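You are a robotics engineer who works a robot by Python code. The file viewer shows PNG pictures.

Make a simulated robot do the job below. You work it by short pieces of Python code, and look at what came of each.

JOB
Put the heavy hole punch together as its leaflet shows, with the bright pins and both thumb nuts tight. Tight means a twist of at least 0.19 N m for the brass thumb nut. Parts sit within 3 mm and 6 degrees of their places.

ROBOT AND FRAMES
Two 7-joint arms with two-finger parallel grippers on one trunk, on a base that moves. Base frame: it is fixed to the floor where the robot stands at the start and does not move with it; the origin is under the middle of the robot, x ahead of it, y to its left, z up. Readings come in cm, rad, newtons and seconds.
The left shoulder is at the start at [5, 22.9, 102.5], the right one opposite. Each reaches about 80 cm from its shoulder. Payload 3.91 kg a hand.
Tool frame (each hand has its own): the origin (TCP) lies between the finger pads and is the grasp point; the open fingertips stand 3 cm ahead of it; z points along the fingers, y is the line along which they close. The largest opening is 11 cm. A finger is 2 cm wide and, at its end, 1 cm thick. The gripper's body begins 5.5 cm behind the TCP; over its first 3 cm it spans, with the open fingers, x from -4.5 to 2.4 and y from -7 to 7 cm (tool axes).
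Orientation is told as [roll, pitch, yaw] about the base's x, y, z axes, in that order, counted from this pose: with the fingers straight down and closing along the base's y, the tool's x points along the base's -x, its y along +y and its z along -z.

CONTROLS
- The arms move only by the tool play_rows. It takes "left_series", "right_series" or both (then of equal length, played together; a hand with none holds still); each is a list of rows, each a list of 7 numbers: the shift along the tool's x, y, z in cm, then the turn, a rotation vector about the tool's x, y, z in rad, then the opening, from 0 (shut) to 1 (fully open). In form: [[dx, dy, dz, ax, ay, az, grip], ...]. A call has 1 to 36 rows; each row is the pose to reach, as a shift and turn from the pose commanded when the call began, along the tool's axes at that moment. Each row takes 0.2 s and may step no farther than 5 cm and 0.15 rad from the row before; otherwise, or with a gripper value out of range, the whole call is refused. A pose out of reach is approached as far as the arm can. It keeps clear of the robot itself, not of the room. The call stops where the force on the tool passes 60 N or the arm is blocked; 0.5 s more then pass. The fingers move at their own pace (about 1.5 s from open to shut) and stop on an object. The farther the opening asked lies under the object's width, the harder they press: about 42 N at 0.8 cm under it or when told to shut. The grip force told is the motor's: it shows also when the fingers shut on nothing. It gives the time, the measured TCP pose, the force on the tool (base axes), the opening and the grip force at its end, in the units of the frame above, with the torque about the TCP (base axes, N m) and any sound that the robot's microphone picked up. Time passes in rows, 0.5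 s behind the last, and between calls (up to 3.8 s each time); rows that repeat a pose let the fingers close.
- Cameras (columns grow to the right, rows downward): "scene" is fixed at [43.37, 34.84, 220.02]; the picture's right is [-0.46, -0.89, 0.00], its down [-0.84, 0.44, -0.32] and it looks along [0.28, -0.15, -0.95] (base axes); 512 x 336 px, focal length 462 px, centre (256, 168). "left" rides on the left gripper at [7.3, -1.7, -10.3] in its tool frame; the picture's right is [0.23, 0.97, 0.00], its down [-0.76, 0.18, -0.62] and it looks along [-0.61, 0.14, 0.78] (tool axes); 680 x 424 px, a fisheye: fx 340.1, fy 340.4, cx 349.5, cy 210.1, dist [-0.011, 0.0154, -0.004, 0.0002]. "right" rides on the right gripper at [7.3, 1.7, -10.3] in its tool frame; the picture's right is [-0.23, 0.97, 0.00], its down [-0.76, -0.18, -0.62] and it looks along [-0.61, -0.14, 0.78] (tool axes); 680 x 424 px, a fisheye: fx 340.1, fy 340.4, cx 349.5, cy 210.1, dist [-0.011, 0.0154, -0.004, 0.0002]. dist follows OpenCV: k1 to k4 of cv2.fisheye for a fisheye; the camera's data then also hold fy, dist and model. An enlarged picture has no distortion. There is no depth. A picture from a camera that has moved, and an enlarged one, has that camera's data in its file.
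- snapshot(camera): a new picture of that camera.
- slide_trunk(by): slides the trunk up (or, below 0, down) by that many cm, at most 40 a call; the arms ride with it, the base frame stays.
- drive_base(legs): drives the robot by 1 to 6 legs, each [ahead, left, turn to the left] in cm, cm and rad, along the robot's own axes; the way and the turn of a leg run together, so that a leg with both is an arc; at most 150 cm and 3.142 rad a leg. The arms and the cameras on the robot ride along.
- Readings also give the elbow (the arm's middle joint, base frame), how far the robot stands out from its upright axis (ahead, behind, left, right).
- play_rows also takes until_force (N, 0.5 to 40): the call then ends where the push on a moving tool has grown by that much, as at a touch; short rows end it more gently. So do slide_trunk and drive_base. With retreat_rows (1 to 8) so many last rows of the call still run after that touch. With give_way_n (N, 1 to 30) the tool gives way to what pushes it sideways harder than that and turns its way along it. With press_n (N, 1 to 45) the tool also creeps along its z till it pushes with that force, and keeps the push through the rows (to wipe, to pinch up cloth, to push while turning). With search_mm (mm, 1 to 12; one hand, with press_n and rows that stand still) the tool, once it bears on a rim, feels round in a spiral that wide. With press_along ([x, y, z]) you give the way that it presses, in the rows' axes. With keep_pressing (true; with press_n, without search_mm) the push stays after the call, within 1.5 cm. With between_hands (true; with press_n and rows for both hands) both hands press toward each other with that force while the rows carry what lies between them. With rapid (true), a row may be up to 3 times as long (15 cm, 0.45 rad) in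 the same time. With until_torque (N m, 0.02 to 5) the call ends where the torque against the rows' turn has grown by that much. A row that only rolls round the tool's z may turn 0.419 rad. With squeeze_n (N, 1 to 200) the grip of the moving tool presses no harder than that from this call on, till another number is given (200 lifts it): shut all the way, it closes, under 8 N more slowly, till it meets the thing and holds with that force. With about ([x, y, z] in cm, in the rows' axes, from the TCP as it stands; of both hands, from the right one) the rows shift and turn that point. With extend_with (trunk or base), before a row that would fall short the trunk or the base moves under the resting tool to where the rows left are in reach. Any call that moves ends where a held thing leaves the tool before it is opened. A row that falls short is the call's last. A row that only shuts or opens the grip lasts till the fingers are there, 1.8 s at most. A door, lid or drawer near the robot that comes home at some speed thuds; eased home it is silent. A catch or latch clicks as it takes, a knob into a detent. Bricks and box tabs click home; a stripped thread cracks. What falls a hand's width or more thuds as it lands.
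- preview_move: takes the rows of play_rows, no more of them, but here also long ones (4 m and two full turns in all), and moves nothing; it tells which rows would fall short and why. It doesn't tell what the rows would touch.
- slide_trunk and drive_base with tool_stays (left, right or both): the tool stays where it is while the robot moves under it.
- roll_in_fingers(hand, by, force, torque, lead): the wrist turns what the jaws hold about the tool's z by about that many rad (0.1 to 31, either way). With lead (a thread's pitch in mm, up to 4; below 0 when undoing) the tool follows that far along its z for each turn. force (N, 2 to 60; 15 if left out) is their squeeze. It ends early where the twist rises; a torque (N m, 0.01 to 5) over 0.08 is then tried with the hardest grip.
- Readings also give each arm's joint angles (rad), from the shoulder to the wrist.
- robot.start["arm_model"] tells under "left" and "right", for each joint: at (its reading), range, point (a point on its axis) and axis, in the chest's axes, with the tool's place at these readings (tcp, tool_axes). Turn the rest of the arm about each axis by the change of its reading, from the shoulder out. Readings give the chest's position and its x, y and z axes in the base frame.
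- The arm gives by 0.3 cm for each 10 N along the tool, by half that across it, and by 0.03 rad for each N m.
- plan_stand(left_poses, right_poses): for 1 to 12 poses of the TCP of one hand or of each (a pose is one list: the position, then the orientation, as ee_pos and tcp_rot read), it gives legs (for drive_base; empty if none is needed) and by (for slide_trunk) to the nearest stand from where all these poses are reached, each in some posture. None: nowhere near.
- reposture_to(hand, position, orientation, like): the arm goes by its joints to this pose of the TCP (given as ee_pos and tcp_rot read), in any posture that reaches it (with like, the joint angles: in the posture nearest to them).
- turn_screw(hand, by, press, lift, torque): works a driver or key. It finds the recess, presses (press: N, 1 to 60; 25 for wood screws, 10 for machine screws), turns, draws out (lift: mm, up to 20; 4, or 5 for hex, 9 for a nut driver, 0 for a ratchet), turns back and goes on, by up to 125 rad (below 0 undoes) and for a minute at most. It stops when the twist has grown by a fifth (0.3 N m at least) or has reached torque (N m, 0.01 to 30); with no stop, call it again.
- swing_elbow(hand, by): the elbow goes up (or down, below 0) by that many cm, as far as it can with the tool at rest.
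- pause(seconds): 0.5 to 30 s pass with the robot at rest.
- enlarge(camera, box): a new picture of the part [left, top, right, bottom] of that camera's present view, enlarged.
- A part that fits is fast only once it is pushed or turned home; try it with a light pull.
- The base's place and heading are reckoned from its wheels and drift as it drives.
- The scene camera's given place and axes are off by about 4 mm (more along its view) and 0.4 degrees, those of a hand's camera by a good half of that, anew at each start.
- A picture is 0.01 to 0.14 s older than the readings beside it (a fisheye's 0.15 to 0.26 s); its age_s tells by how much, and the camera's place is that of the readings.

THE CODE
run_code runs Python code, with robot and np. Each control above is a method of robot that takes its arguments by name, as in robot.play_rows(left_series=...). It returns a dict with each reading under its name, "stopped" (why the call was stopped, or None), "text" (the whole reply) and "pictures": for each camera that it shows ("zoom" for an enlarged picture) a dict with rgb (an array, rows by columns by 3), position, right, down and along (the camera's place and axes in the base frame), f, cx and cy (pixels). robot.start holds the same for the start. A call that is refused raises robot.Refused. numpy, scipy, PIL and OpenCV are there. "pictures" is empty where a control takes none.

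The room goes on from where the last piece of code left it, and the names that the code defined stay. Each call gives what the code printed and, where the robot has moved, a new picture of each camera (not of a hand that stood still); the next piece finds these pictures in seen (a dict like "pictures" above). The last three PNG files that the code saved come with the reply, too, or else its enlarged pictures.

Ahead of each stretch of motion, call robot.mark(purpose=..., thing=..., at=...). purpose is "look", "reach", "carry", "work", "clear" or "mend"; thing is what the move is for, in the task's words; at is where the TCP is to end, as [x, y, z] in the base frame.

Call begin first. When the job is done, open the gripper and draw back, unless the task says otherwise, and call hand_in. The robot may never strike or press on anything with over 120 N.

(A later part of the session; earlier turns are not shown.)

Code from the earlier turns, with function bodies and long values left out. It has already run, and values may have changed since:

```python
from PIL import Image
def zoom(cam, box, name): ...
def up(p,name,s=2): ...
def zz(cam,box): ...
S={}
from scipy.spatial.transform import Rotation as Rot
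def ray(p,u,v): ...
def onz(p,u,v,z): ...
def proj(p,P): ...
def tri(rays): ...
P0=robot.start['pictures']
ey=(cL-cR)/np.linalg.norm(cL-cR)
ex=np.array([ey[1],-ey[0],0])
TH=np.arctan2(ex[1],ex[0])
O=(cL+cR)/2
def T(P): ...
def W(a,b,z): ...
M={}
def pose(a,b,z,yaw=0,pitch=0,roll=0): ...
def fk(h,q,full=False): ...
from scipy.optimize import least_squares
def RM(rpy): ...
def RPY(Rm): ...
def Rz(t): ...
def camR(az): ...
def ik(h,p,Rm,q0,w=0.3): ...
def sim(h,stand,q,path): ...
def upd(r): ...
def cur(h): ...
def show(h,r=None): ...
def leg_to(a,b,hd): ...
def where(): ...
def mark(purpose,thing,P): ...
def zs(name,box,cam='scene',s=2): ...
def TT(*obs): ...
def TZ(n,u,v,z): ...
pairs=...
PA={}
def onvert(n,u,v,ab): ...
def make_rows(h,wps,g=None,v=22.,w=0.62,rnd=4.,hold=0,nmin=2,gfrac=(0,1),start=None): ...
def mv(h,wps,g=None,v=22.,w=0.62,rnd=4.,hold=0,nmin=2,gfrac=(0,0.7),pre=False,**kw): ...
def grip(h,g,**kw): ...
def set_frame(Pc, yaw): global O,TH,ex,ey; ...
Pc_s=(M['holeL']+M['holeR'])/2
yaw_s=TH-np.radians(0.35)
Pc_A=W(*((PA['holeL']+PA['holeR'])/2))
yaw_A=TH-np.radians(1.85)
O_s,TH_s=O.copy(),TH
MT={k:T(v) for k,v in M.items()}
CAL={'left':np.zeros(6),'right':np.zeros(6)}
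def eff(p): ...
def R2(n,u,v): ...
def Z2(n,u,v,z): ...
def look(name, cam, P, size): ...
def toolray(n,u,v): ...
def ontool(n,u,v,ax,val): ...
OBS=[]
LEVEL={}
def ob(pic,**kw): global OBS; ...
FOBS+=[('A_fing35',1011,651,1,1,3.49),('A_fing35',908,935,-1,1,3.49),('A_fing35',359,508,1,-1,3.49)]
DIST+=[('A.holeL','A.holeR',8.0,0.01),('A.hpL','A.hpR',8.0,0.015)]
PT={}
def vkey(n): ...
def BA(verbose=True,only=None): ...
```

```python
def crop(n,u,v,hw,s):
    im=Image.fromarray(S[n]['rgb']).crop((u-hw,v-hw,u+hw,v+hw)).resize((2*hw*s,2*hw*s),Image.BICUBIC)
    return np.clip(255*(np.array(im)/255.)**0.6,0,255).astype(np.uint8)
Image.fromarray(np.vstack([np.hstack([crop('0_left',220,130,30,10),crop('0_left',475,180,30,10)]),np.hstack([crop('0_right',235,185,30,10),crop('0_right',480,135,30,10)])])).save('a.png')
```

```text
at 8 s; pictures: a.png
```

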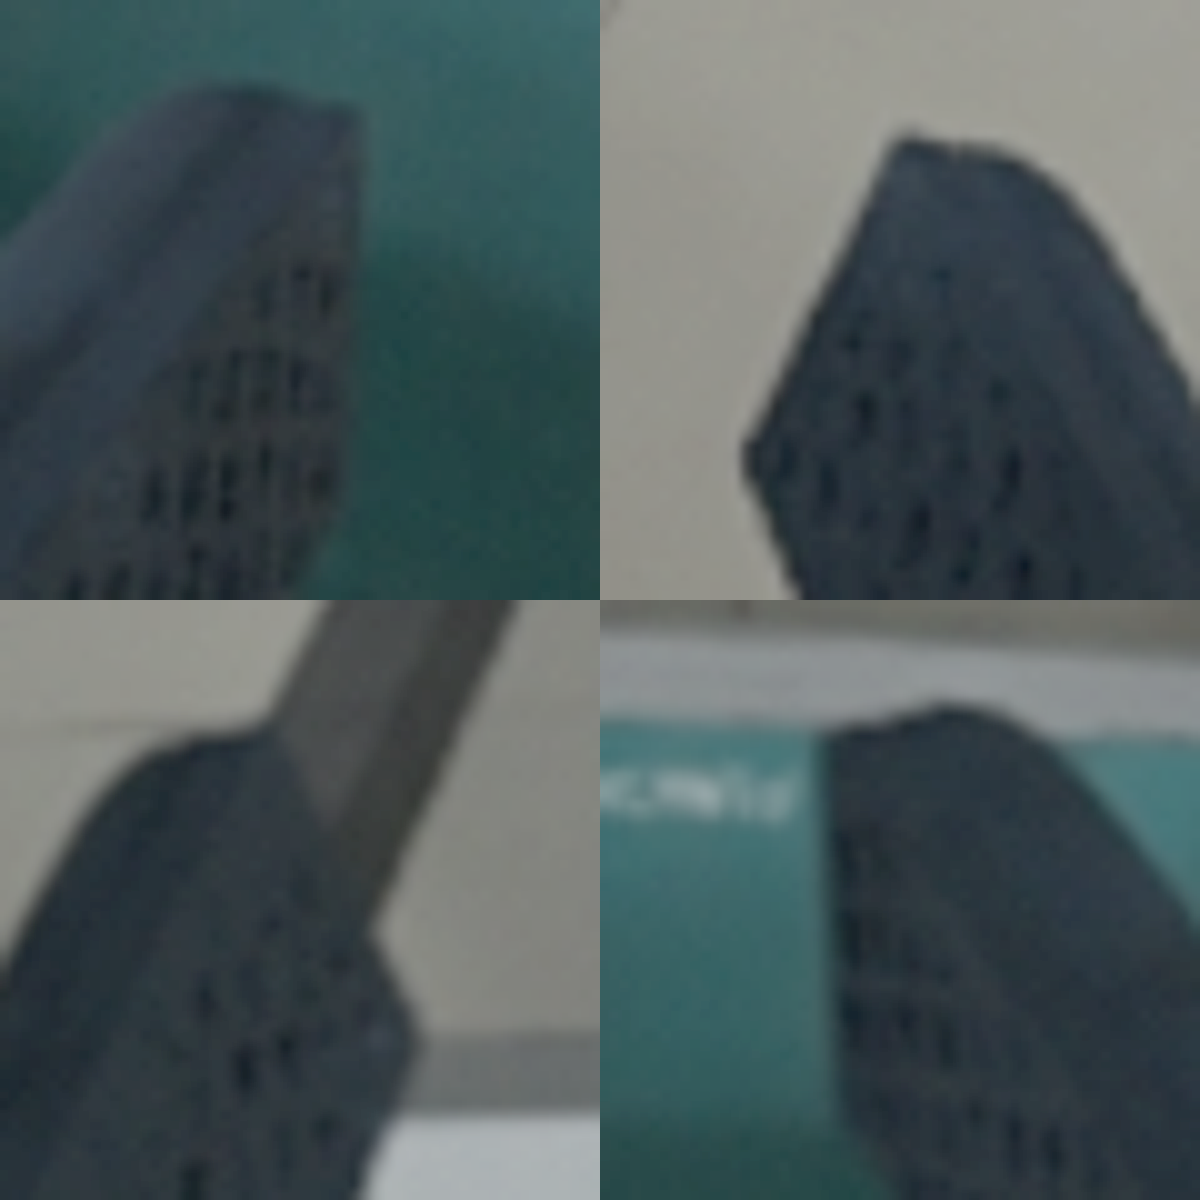

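```python
FOBS+=[('0_left',453,221,1,-1,11),('0_left',949.6,327,1,1,11),('0_left',918,390,-1,1,11),('0_right',464.4,335,1,-1,11),('0_right',494.6,395,-1,-1,11),('0_right',943.4,237.2,1,1,11)]
BA(only=['A.hole','A.seam'])
zt=80.2
Q={nm:TZ('A_dr1',u,v,zt+z) for nm,(u,v,z) in {'k1':(772,50,1.5),'k2':(905,82,1.5),'f1o':(585,222,1.9),'f2o':(1006,319,1.9),'s1':(475,1150,1.2),'s2':(734,1190,1.2)}.items()}
fo=(Q['f1o']+Q['f2o'])/2; ke=(Q['k1']+Q['k2'])/2; sh=(Q['s1']+Q['s2'])/2; u=(fo-sh)[:2]; u/=np.linalg.norm(u); azd=np.degrees(np.arctan2(u[1],u[0]))
print(fo,ke,sh,azd,np.linalg.norm((ke-fo)[:2]))
gp=fo[:2]+1.25*u
r=mv('left',[(W(*gp,86.3),camR(azd))],v=15)
zs('A_dr2',[250,85,450,285],'left')
```

```text
cal L [-0.502  0.276  0.719] [0.333 0.143 0.135] R [ 0.068 -0.163  0.066] [-0.112 -0.115 -0.129] fing [-0.075 -0.089 -0.011] rms 0.35 view max 0.008 0.0003
levels {'baseTop': 82.69, 'table': 79.91, 'headLow': 80.9, 'headHigh': 82.26, 'lev': 81.26}
bad []
A.holeR [ 28.32 -30.35  82.69]; A.holeL [ 28.29 -22.35  82.69]; A.seamFR [ 26.41 -33.34  82.68]; A.seamBR [ 30.25 -33.33  82.69]; A.seamFL [ 26.39 -19.36  82.69]; A.seamBL [ 30.25 -19.35  82.69]; 
[22.828  1.968 82.1  ] [22.045  0.348 81.7  ] [28.022 12.675 81.4  ] -115.87953232811783 1.7995055000450721
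left T [22.45  0.78 86.35] az -116.1 lean [0.18 0.1 ] w 3.49 gf 0.1 F [-0.4 -0.1 -0.4] Tq [ 0.01  0.01 -0.02] q [ 1.91  1.78 -2.16  1.91 -1.73  1.35 -1.35] elb [ -1.  18. 112.] stop: None
   > left joints allow a turn about the tool's z of: [1.571, -4.363]
at 10 s; pictures: scene, left, A_dr2.png
```

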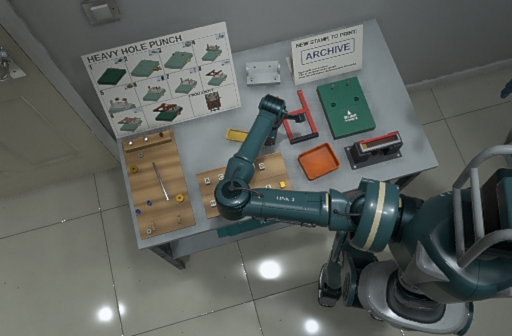

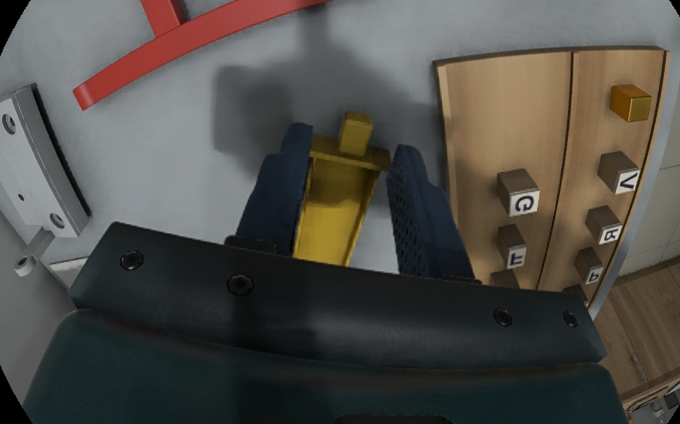

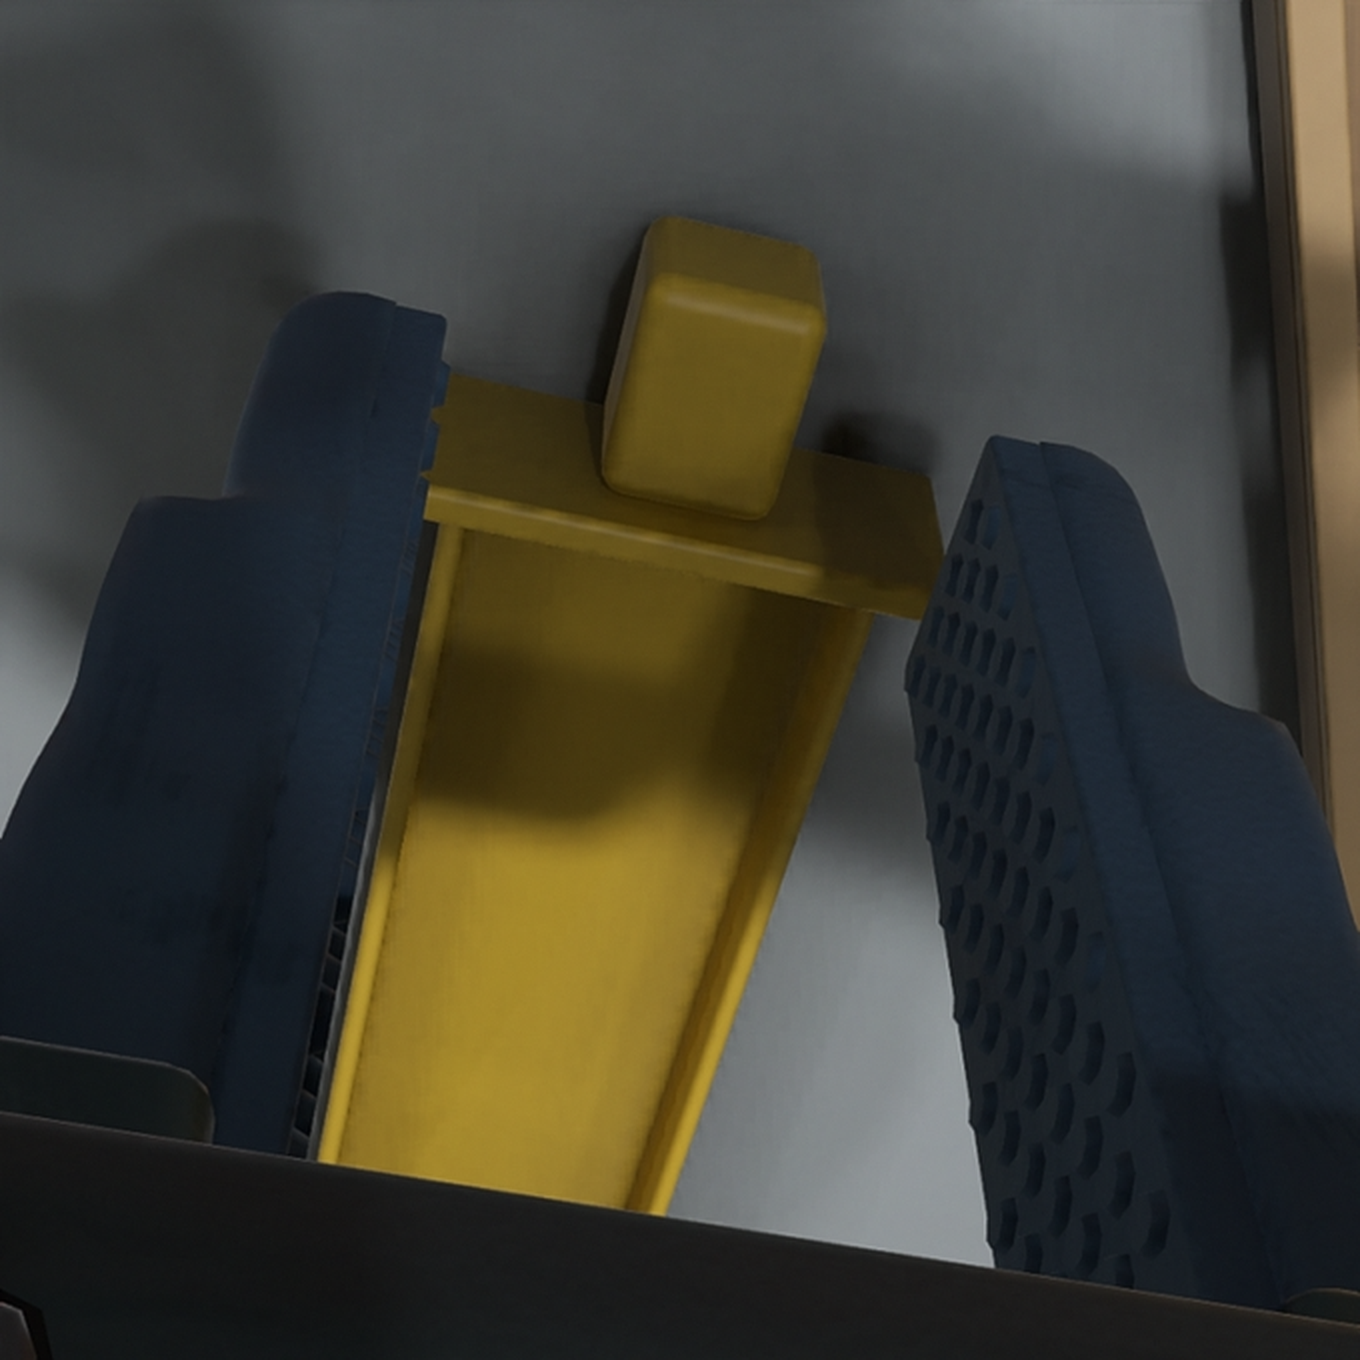

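```python
zs('A_head3',[0,80,110,290],'left')
zs('A_rf',[200,100,520,220],'right')
```

```text
at 10 s; pictures: A_head3.png, A_rf.png
```

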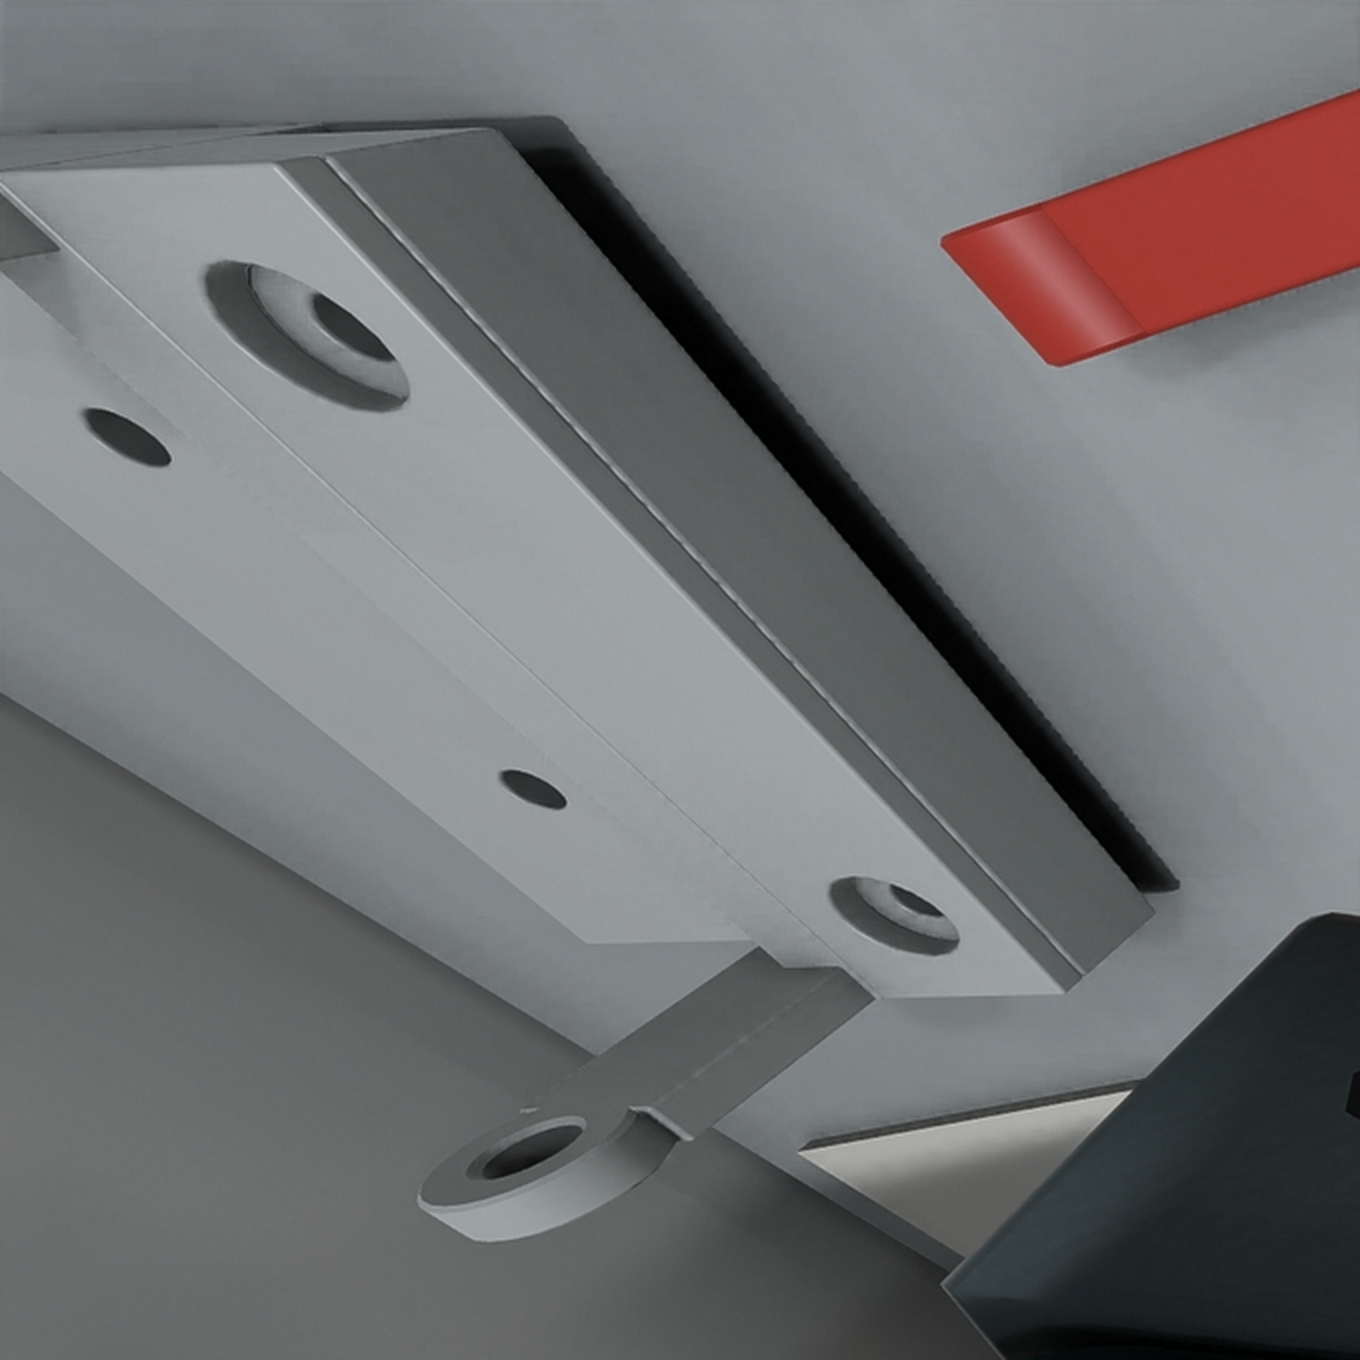

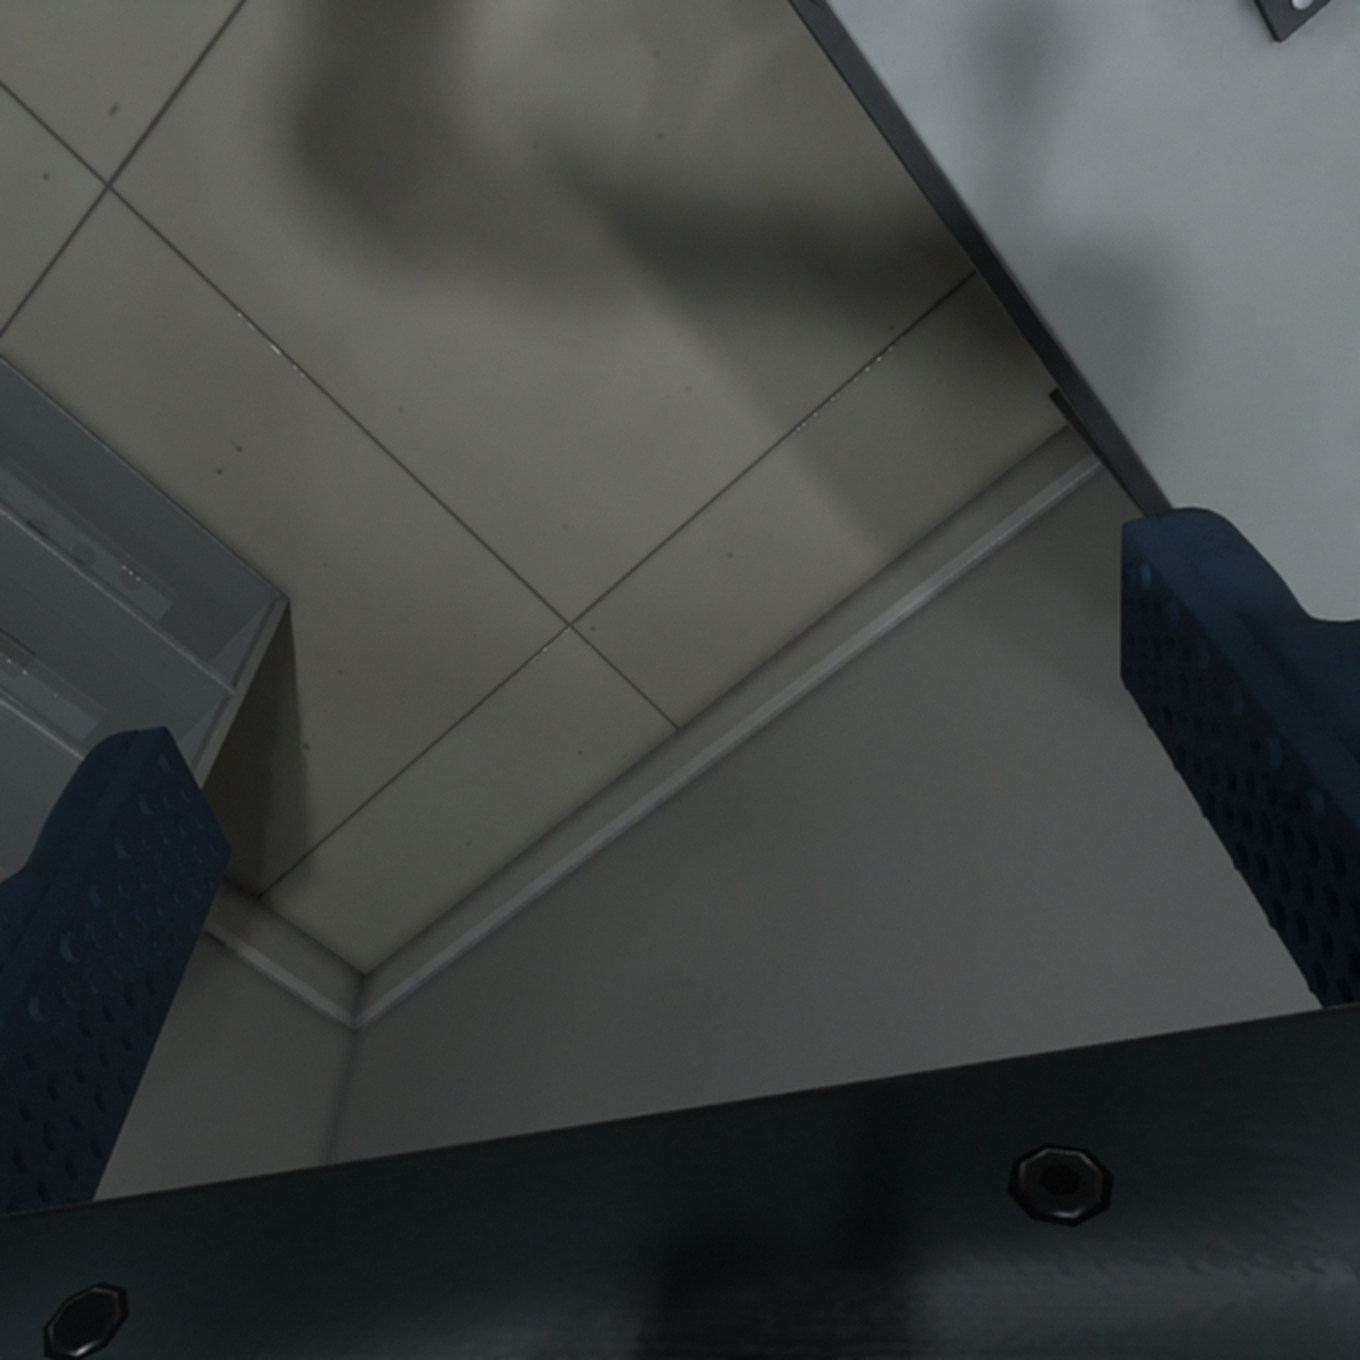

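```python
ob('A_head3',hhR=(127,437),hhL=(533,790),hpR=(308,337),hpL=(895,916),hFR=(276,164),hFL=(1066,994),hBL=(590,943),hFLb=(1156,910),earLin=(526,1148))
ob('A_head2',hFLb=(929,1260),earLin=(728,1317)); ob('A_lhead',earLin=(1076,1015))
ob('A_dr1',flb=(991,265),flt=(1006,319),brd=(1237,0)) ; OBS=[o for o in OBS if o[0]!='A.brd']
ob('A_dr2',flb=(931,476))
FOBS=[f for f in FOBS if f[0]!='0_right']+[('A_rf',165,726,1,-1,11),('A_rf',233,851,-1,-1,11),('A_rf',1122,523,1,1,11),('A_rf',1120,679,-1,1,11)]
BA(only=['A.hole','A.seam','A.h','A.ear','A.fl'])
print('flange bottom line',TZ('A_dr2',451,373,80),TZ('A_dr2',931,476,80))
# heights of the flange's top edge and the knob from the two views
for z in (81.2,81.4,81.6,81.8,82.0):
    print(z,'flange top',[round(float(TZ(n,a,b,z)[:2]@u),2) for n,a,b in (('A_dr1',790,301),('A_dr2',680,571))],'knob end',[round(float(TZ(n,a,b,z)[:2]@u),2) for n,a,b in (('A_dr1',840,68),('A_dr2',740,292))],'knob root',[round(float(TZ(n,a,b,z)[:2]@u),2) for n,a,b in (('A_dr1',800,256),('A_dr2',690,508))])
print(TZ('A_dr2',931,476,80)[:2]@u, T(cur('left')[0])[:2]@u)
```

```text
cal L [-0.491  0.309  0.696] [0.457 0.169 0.29 ] R [ 0.062 -0.074  0.055] [-0.085 -0.038 -0.01 ] fing [-0.053 -0.109 -0.01 ] rms 0.43 view max 0.081 0.001
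levels {'baseTop': 82.82, 'table': 80.04, 'headLow': 81.12, 'headHigh': 82.44, 'lev': 81.37}
bad []
A.holeR [ 28.23 -30.42  82.82]; A.holeL [ 28.22 -22.42  82.82]; A.seamFR [ 26.32 -33.4   82.82]; A.seamBR [ 30.14 -33.39  82.82]; A.seamFL [ 26.33 -19.44  82.82]; A.seamBL [ 30.18 -19.45  82.82]; A.hhR [48.49 -6.75 81.12]; A.hhL [49.47 -1.69 81.12]; A.hpR [42.76 -7.01 82.45]; A.hpL [44.34  0.82 82.43]; A.hFR [41.12 -8.25 82.45]; A.hFL [43.28  2.61 82.44]; A.hBL [51.96  0.81 81.12]; A.hFLb [43.23  2.53 80.61]; A.earLin [46.82  1.24 85.79]; A.flb [20.93  2.78 80.2 ]; 
flange bottom line [24.547  1.01  80.   ] [20.906  2.812 80.   ]
81.2 flange top [-12.27, -12.32] knob end [-10.03, -9.92] knob root [-11.81, -11.74]
81.4 flange top [-12.21, -12.2] knob end [-9.99, -9.84] knob root [-11.76, -11.63]
81.6 flange top [-12.16, -12.08] knob end [-9.95, -9.75] knob root [-11.71, -11.52]
81.8 flange top [-12.1, -11.97] knob end [-9.92, -9.67] knob root [-11.66, -11.42]
82.0 flange top [-12.04, -11.85] knob end [-9.88, -9.58] knob root [-11.6, -11.31]
-11.654712291066797 -10.496282894546898
at 10 s; pictures: none, as the robot has not moved
```

```python
Q={nm:TZ('A_dr1',a,b,80+z) for nm,(a,b,z) in {'k1':(772,50,1.3),'k2':(905,82,1.3),'f1o':(585,222,2.0),'f2o':(1006,319,2.0),'s1':(475,1150,1.2),'s2':(734,1190,1.2),'t1':(487,1183,1.2),'t2':(704,1219,1.2)}.items()}
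fo=(Q['f1o']+Q['f2o'])/2; sh=(Q['s1']+Q['s2'])/2; tipD=(Q['t1']+Q['t2'])/2; u=(fo-sh)[:2]; u/=np.linalg.norm(u); azd=np.degrees(np.arctan2(u[1],u[0]))
kc=TZ('A_dr2',715,398,81.3); print(fo,kc,azd)
gp=kc[:2]+(-10.45-kc[:2]@u)*u; print(gp)
r=mv('left',[(W(*gp,83.2),camR(azd))],g=2.4,v=6,until_force=5)
r=grip('left',0)
gpose=cur('left')
zs('A_dr3',[250,85,450,285],'left')
```

```text
[22.859  1.968 82.   ] [22.376  1.079 81.3  ] -116.01826144630954
[22.229  0.778]
left T [22.32  0.75 83.31] az -116.1 lean [-0.31  0.28] w 2.52 gf 0.1 F [ 0.5  0.1 -0.2] Tq [ 0.02  0.04 -0.01] q [ 1.79  1.73 -2.18  1.87 -1.73  1.22 -1.33] elb [ -0.  17. 113.] stop: None
   > left joints allow a turn about the tool's z of: [1.571, -4.363]
left T [22.1   0.66 83.4 ] az -115.7 lean [-0.16  0.33] w 1.26 gf 41.9 F [-0.8  0.  -0.5] Tq [ 0.02 -0.01  0.02] q [ 1.79  1.73 -2.18  1.87 -1.73  1.22 -1.32] elb [ -0.  17. 113.] stop: None
   > left joints allow a turn about the tool's z of: [1.571, -4.363]
at 13 s; pictures: scene, left, A_dr3.png
```

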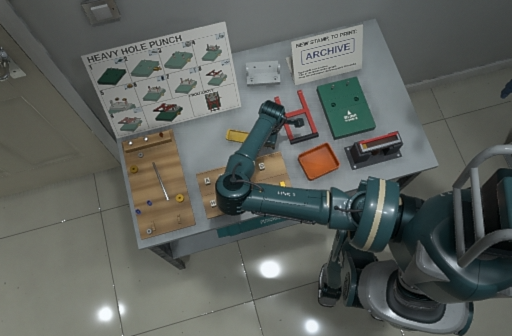

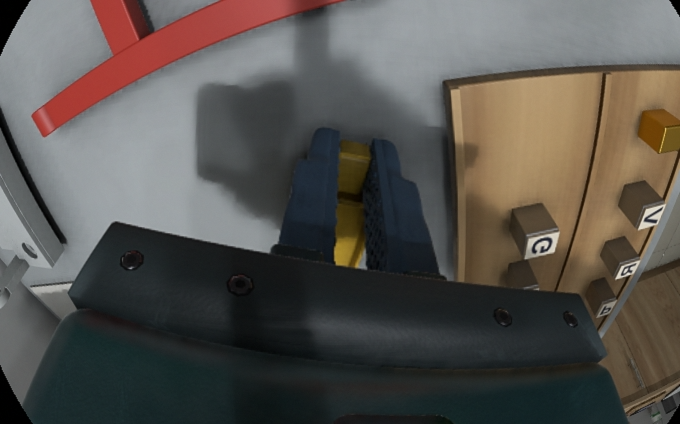

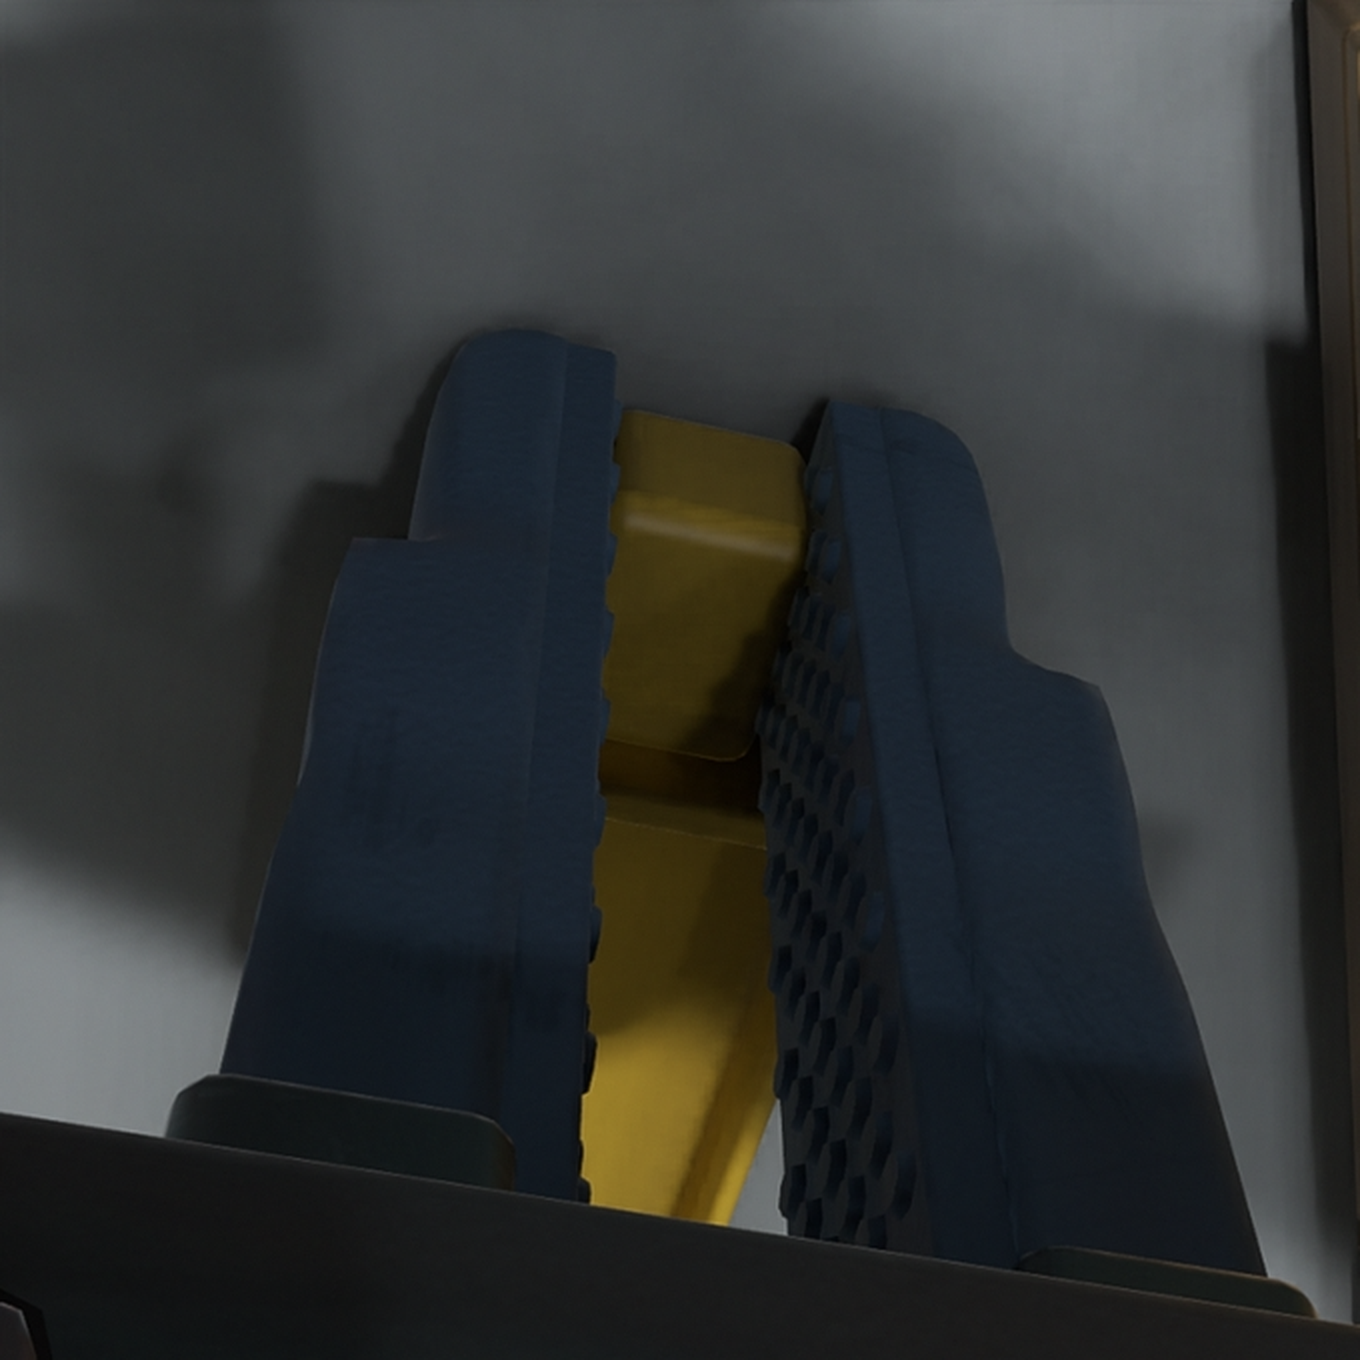

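```python
tipT=gpose[1].T@(W(*tipD)-gpose[0]); print(tipT); where()
mark('carry','chip drawer',W(28.23,-48,83.85))
p=T(cur('left')[0])
r=mv('left',[(W(p[0],p[1]-0.5,92),None),(W(26,-30,94),camR(-95)),(W(28.2,-48.1,92.5),camR(-90))],rnd=6); where()
zs('A_l4',[130,110,560,300],'left')
zs('A_r4',[470,20,620,140],'right')
```

```text
[-14.068  -0.236   2.255]
base [-28.517 -29.013   0.   ] -29.300994350261004 chest [34.29, -12.97, 114.94] out [44.9, 29.5, 59.2, 41.9]
left T [ 28.06 -47.9   92.5 ] az -90.3 lean [ 0.11 -0.34] w 1.25 gf 42.8 F [0.2 1.1 0.9] Tq [-0.03 -0.03  0.02] q [ 1.66  0.27 -1.87  1.03 -1.35  1.37 -0.34] elb [ 17. -21. 117.] stop: None
   > left joints allow a turn about the tool's z of: [2.618, -3.316]
base [-28.517 -29.013   0.   ] -29.300994350261004 chest [34.29, -12.97, 114.93] out [66.3, 29.5, 36.5, 41.9]
at 16 s; pictures: scene, left, A_l4.png, A_r4.png
```

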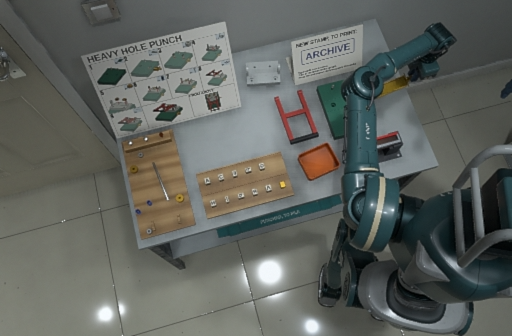

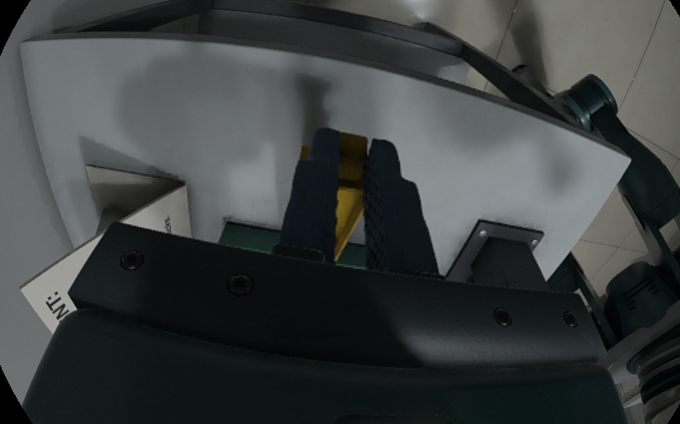

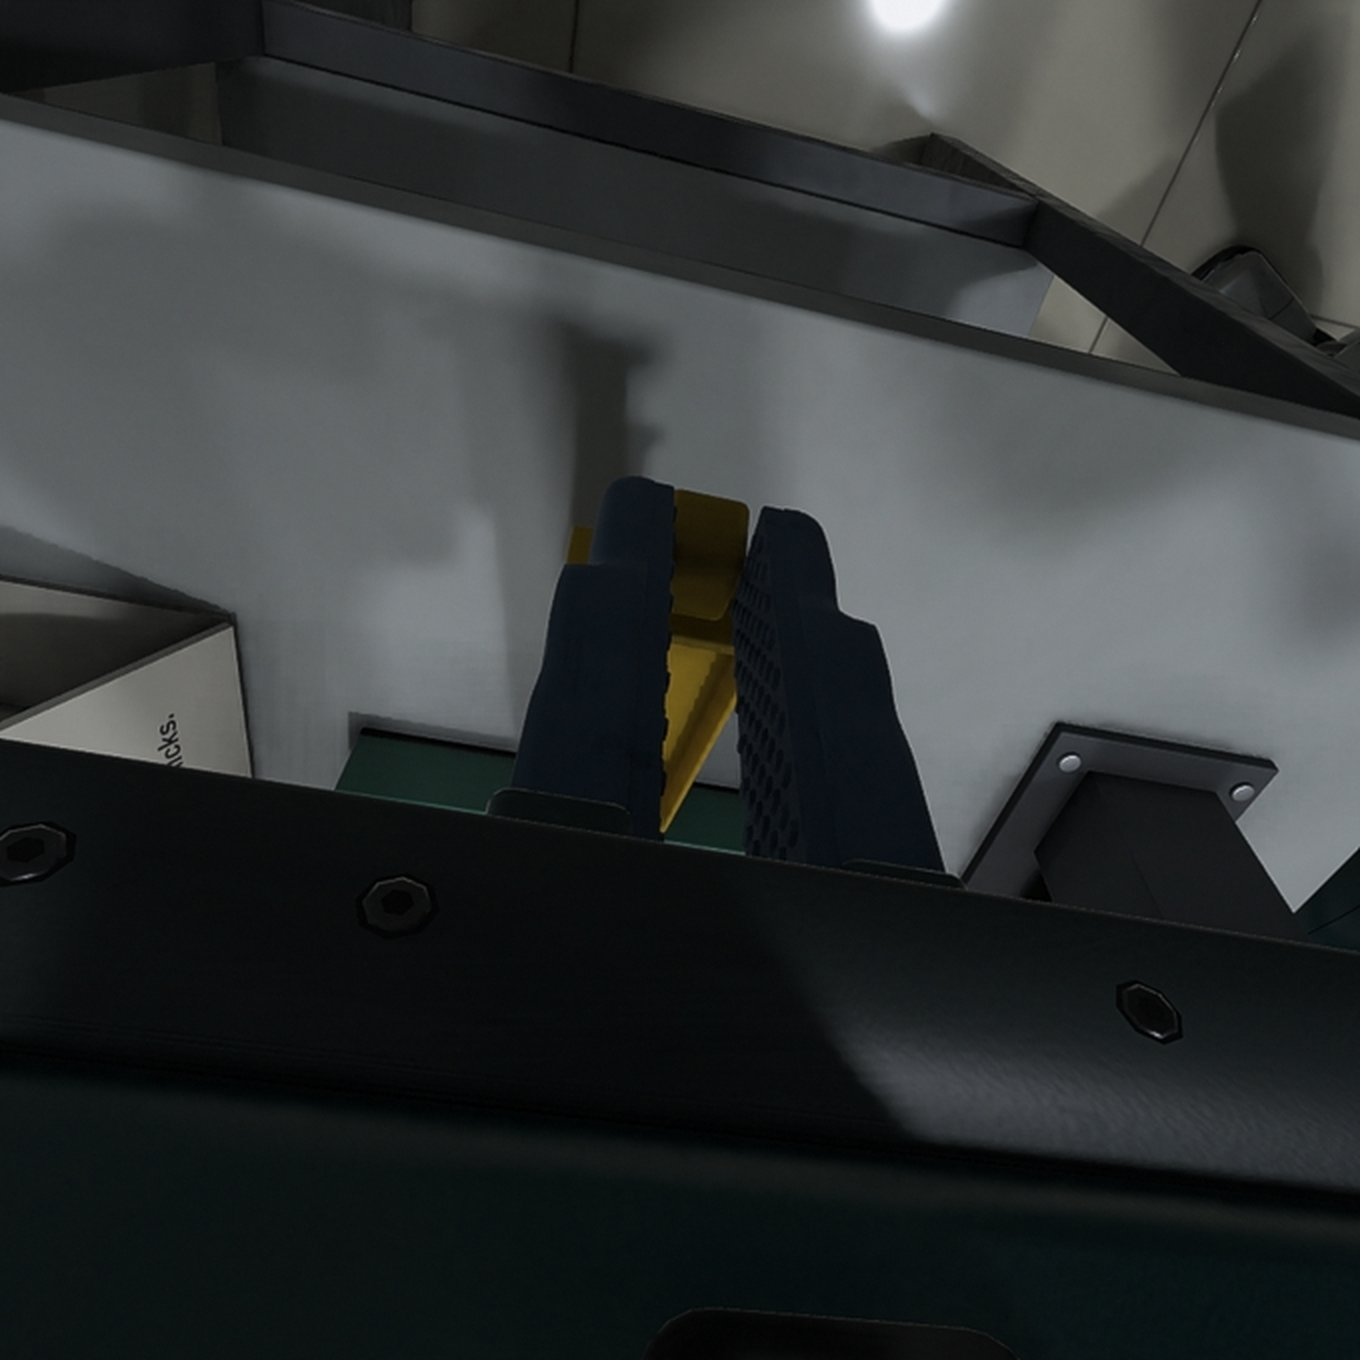

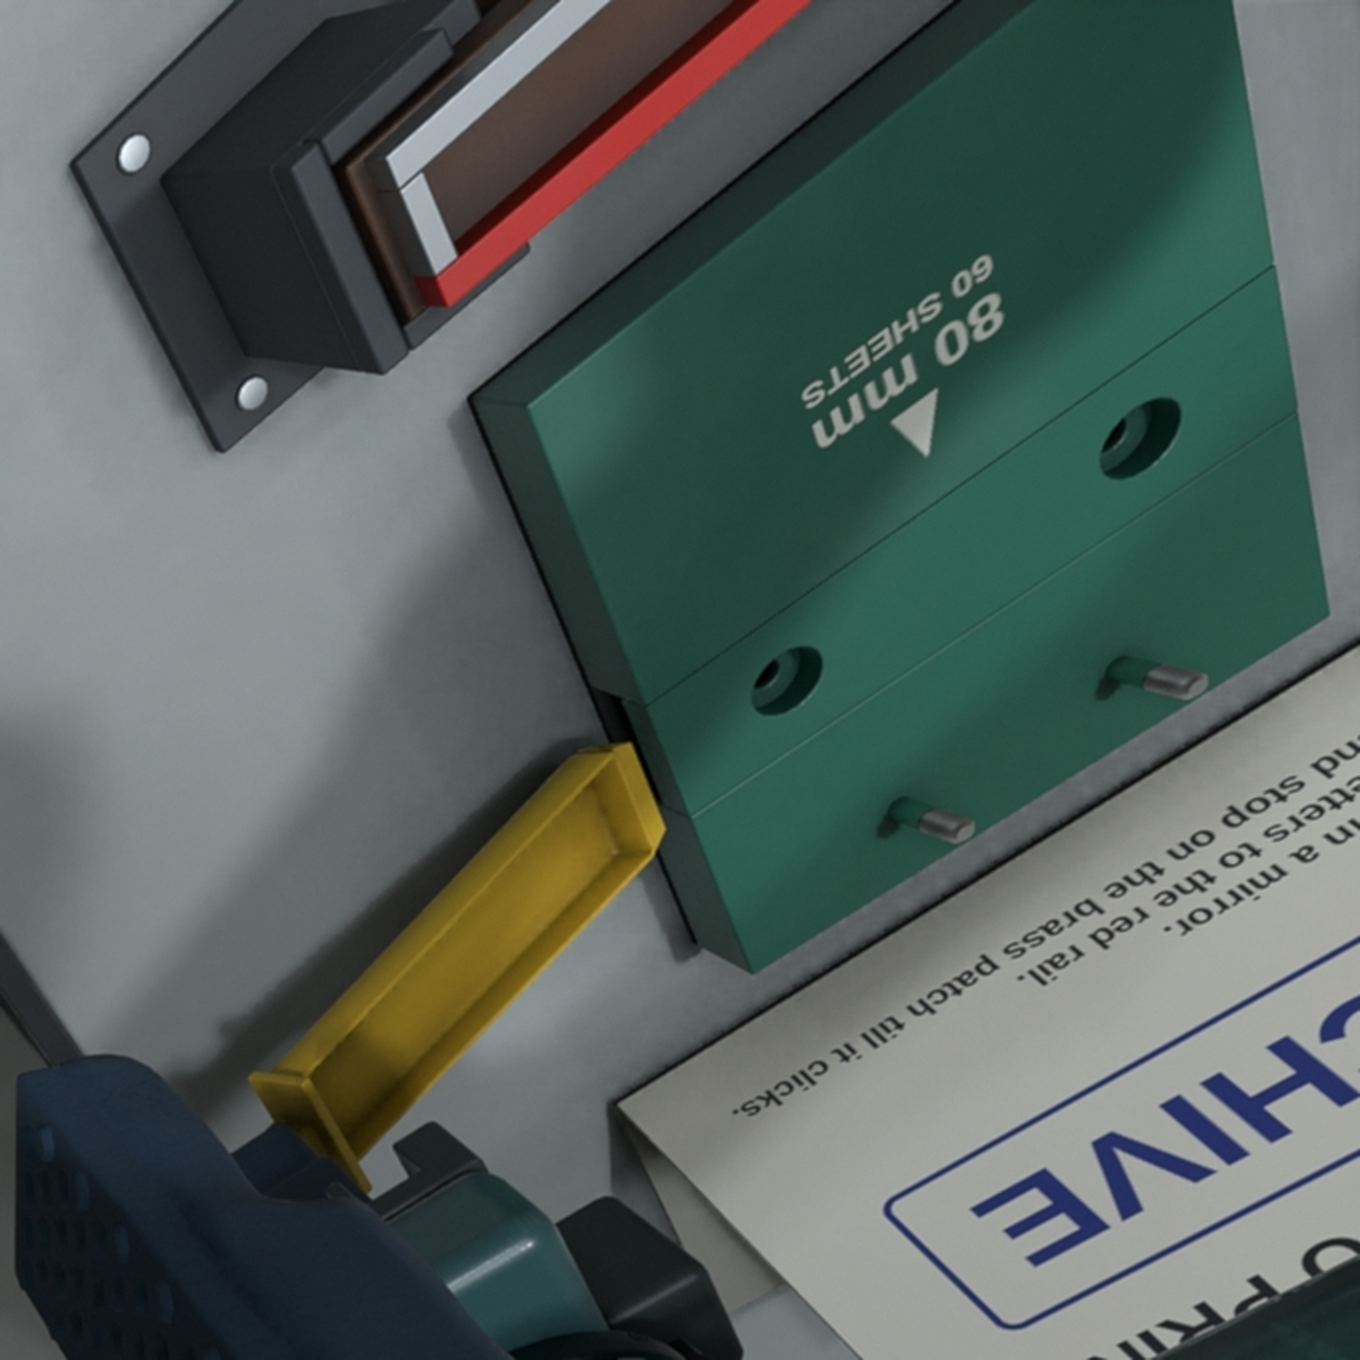

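```python
zs('A_s4',[370,62,440,108])
zs('A_dr4',[250,85,450,285],'left')
for nm,(a,b,aa) in {'tipF':(631,742,26.66),'tipB':(666,826,29.66),'shF':(610,752,26.36),'shB':(654,857,29.96),'flF':(305,1074,25.86),'flB':(371,1186,30.26),'flFb':(252,1072,25.86)}.items():
    o,d=R2('A_r4',a,b); t=(aa-(o-O)@ex)/(d@ex); print(nm,T(o+t*d))
```

```text
tipF [ 26.66  -34.524  83.649]
tipB [ 29.66  -34.468  83.536]
shF [ 26.36  -35.125  83.93 ]
shB [ 29.96  -35.157  84.032]
flF [ 25.86  -45.756  89.221]
flB [ 30.26  -45.765  89.282]
flFb [ 25.86  -46.587  87.703]
at 16 s; pictures: A_s4.png, A_dr4.png
```

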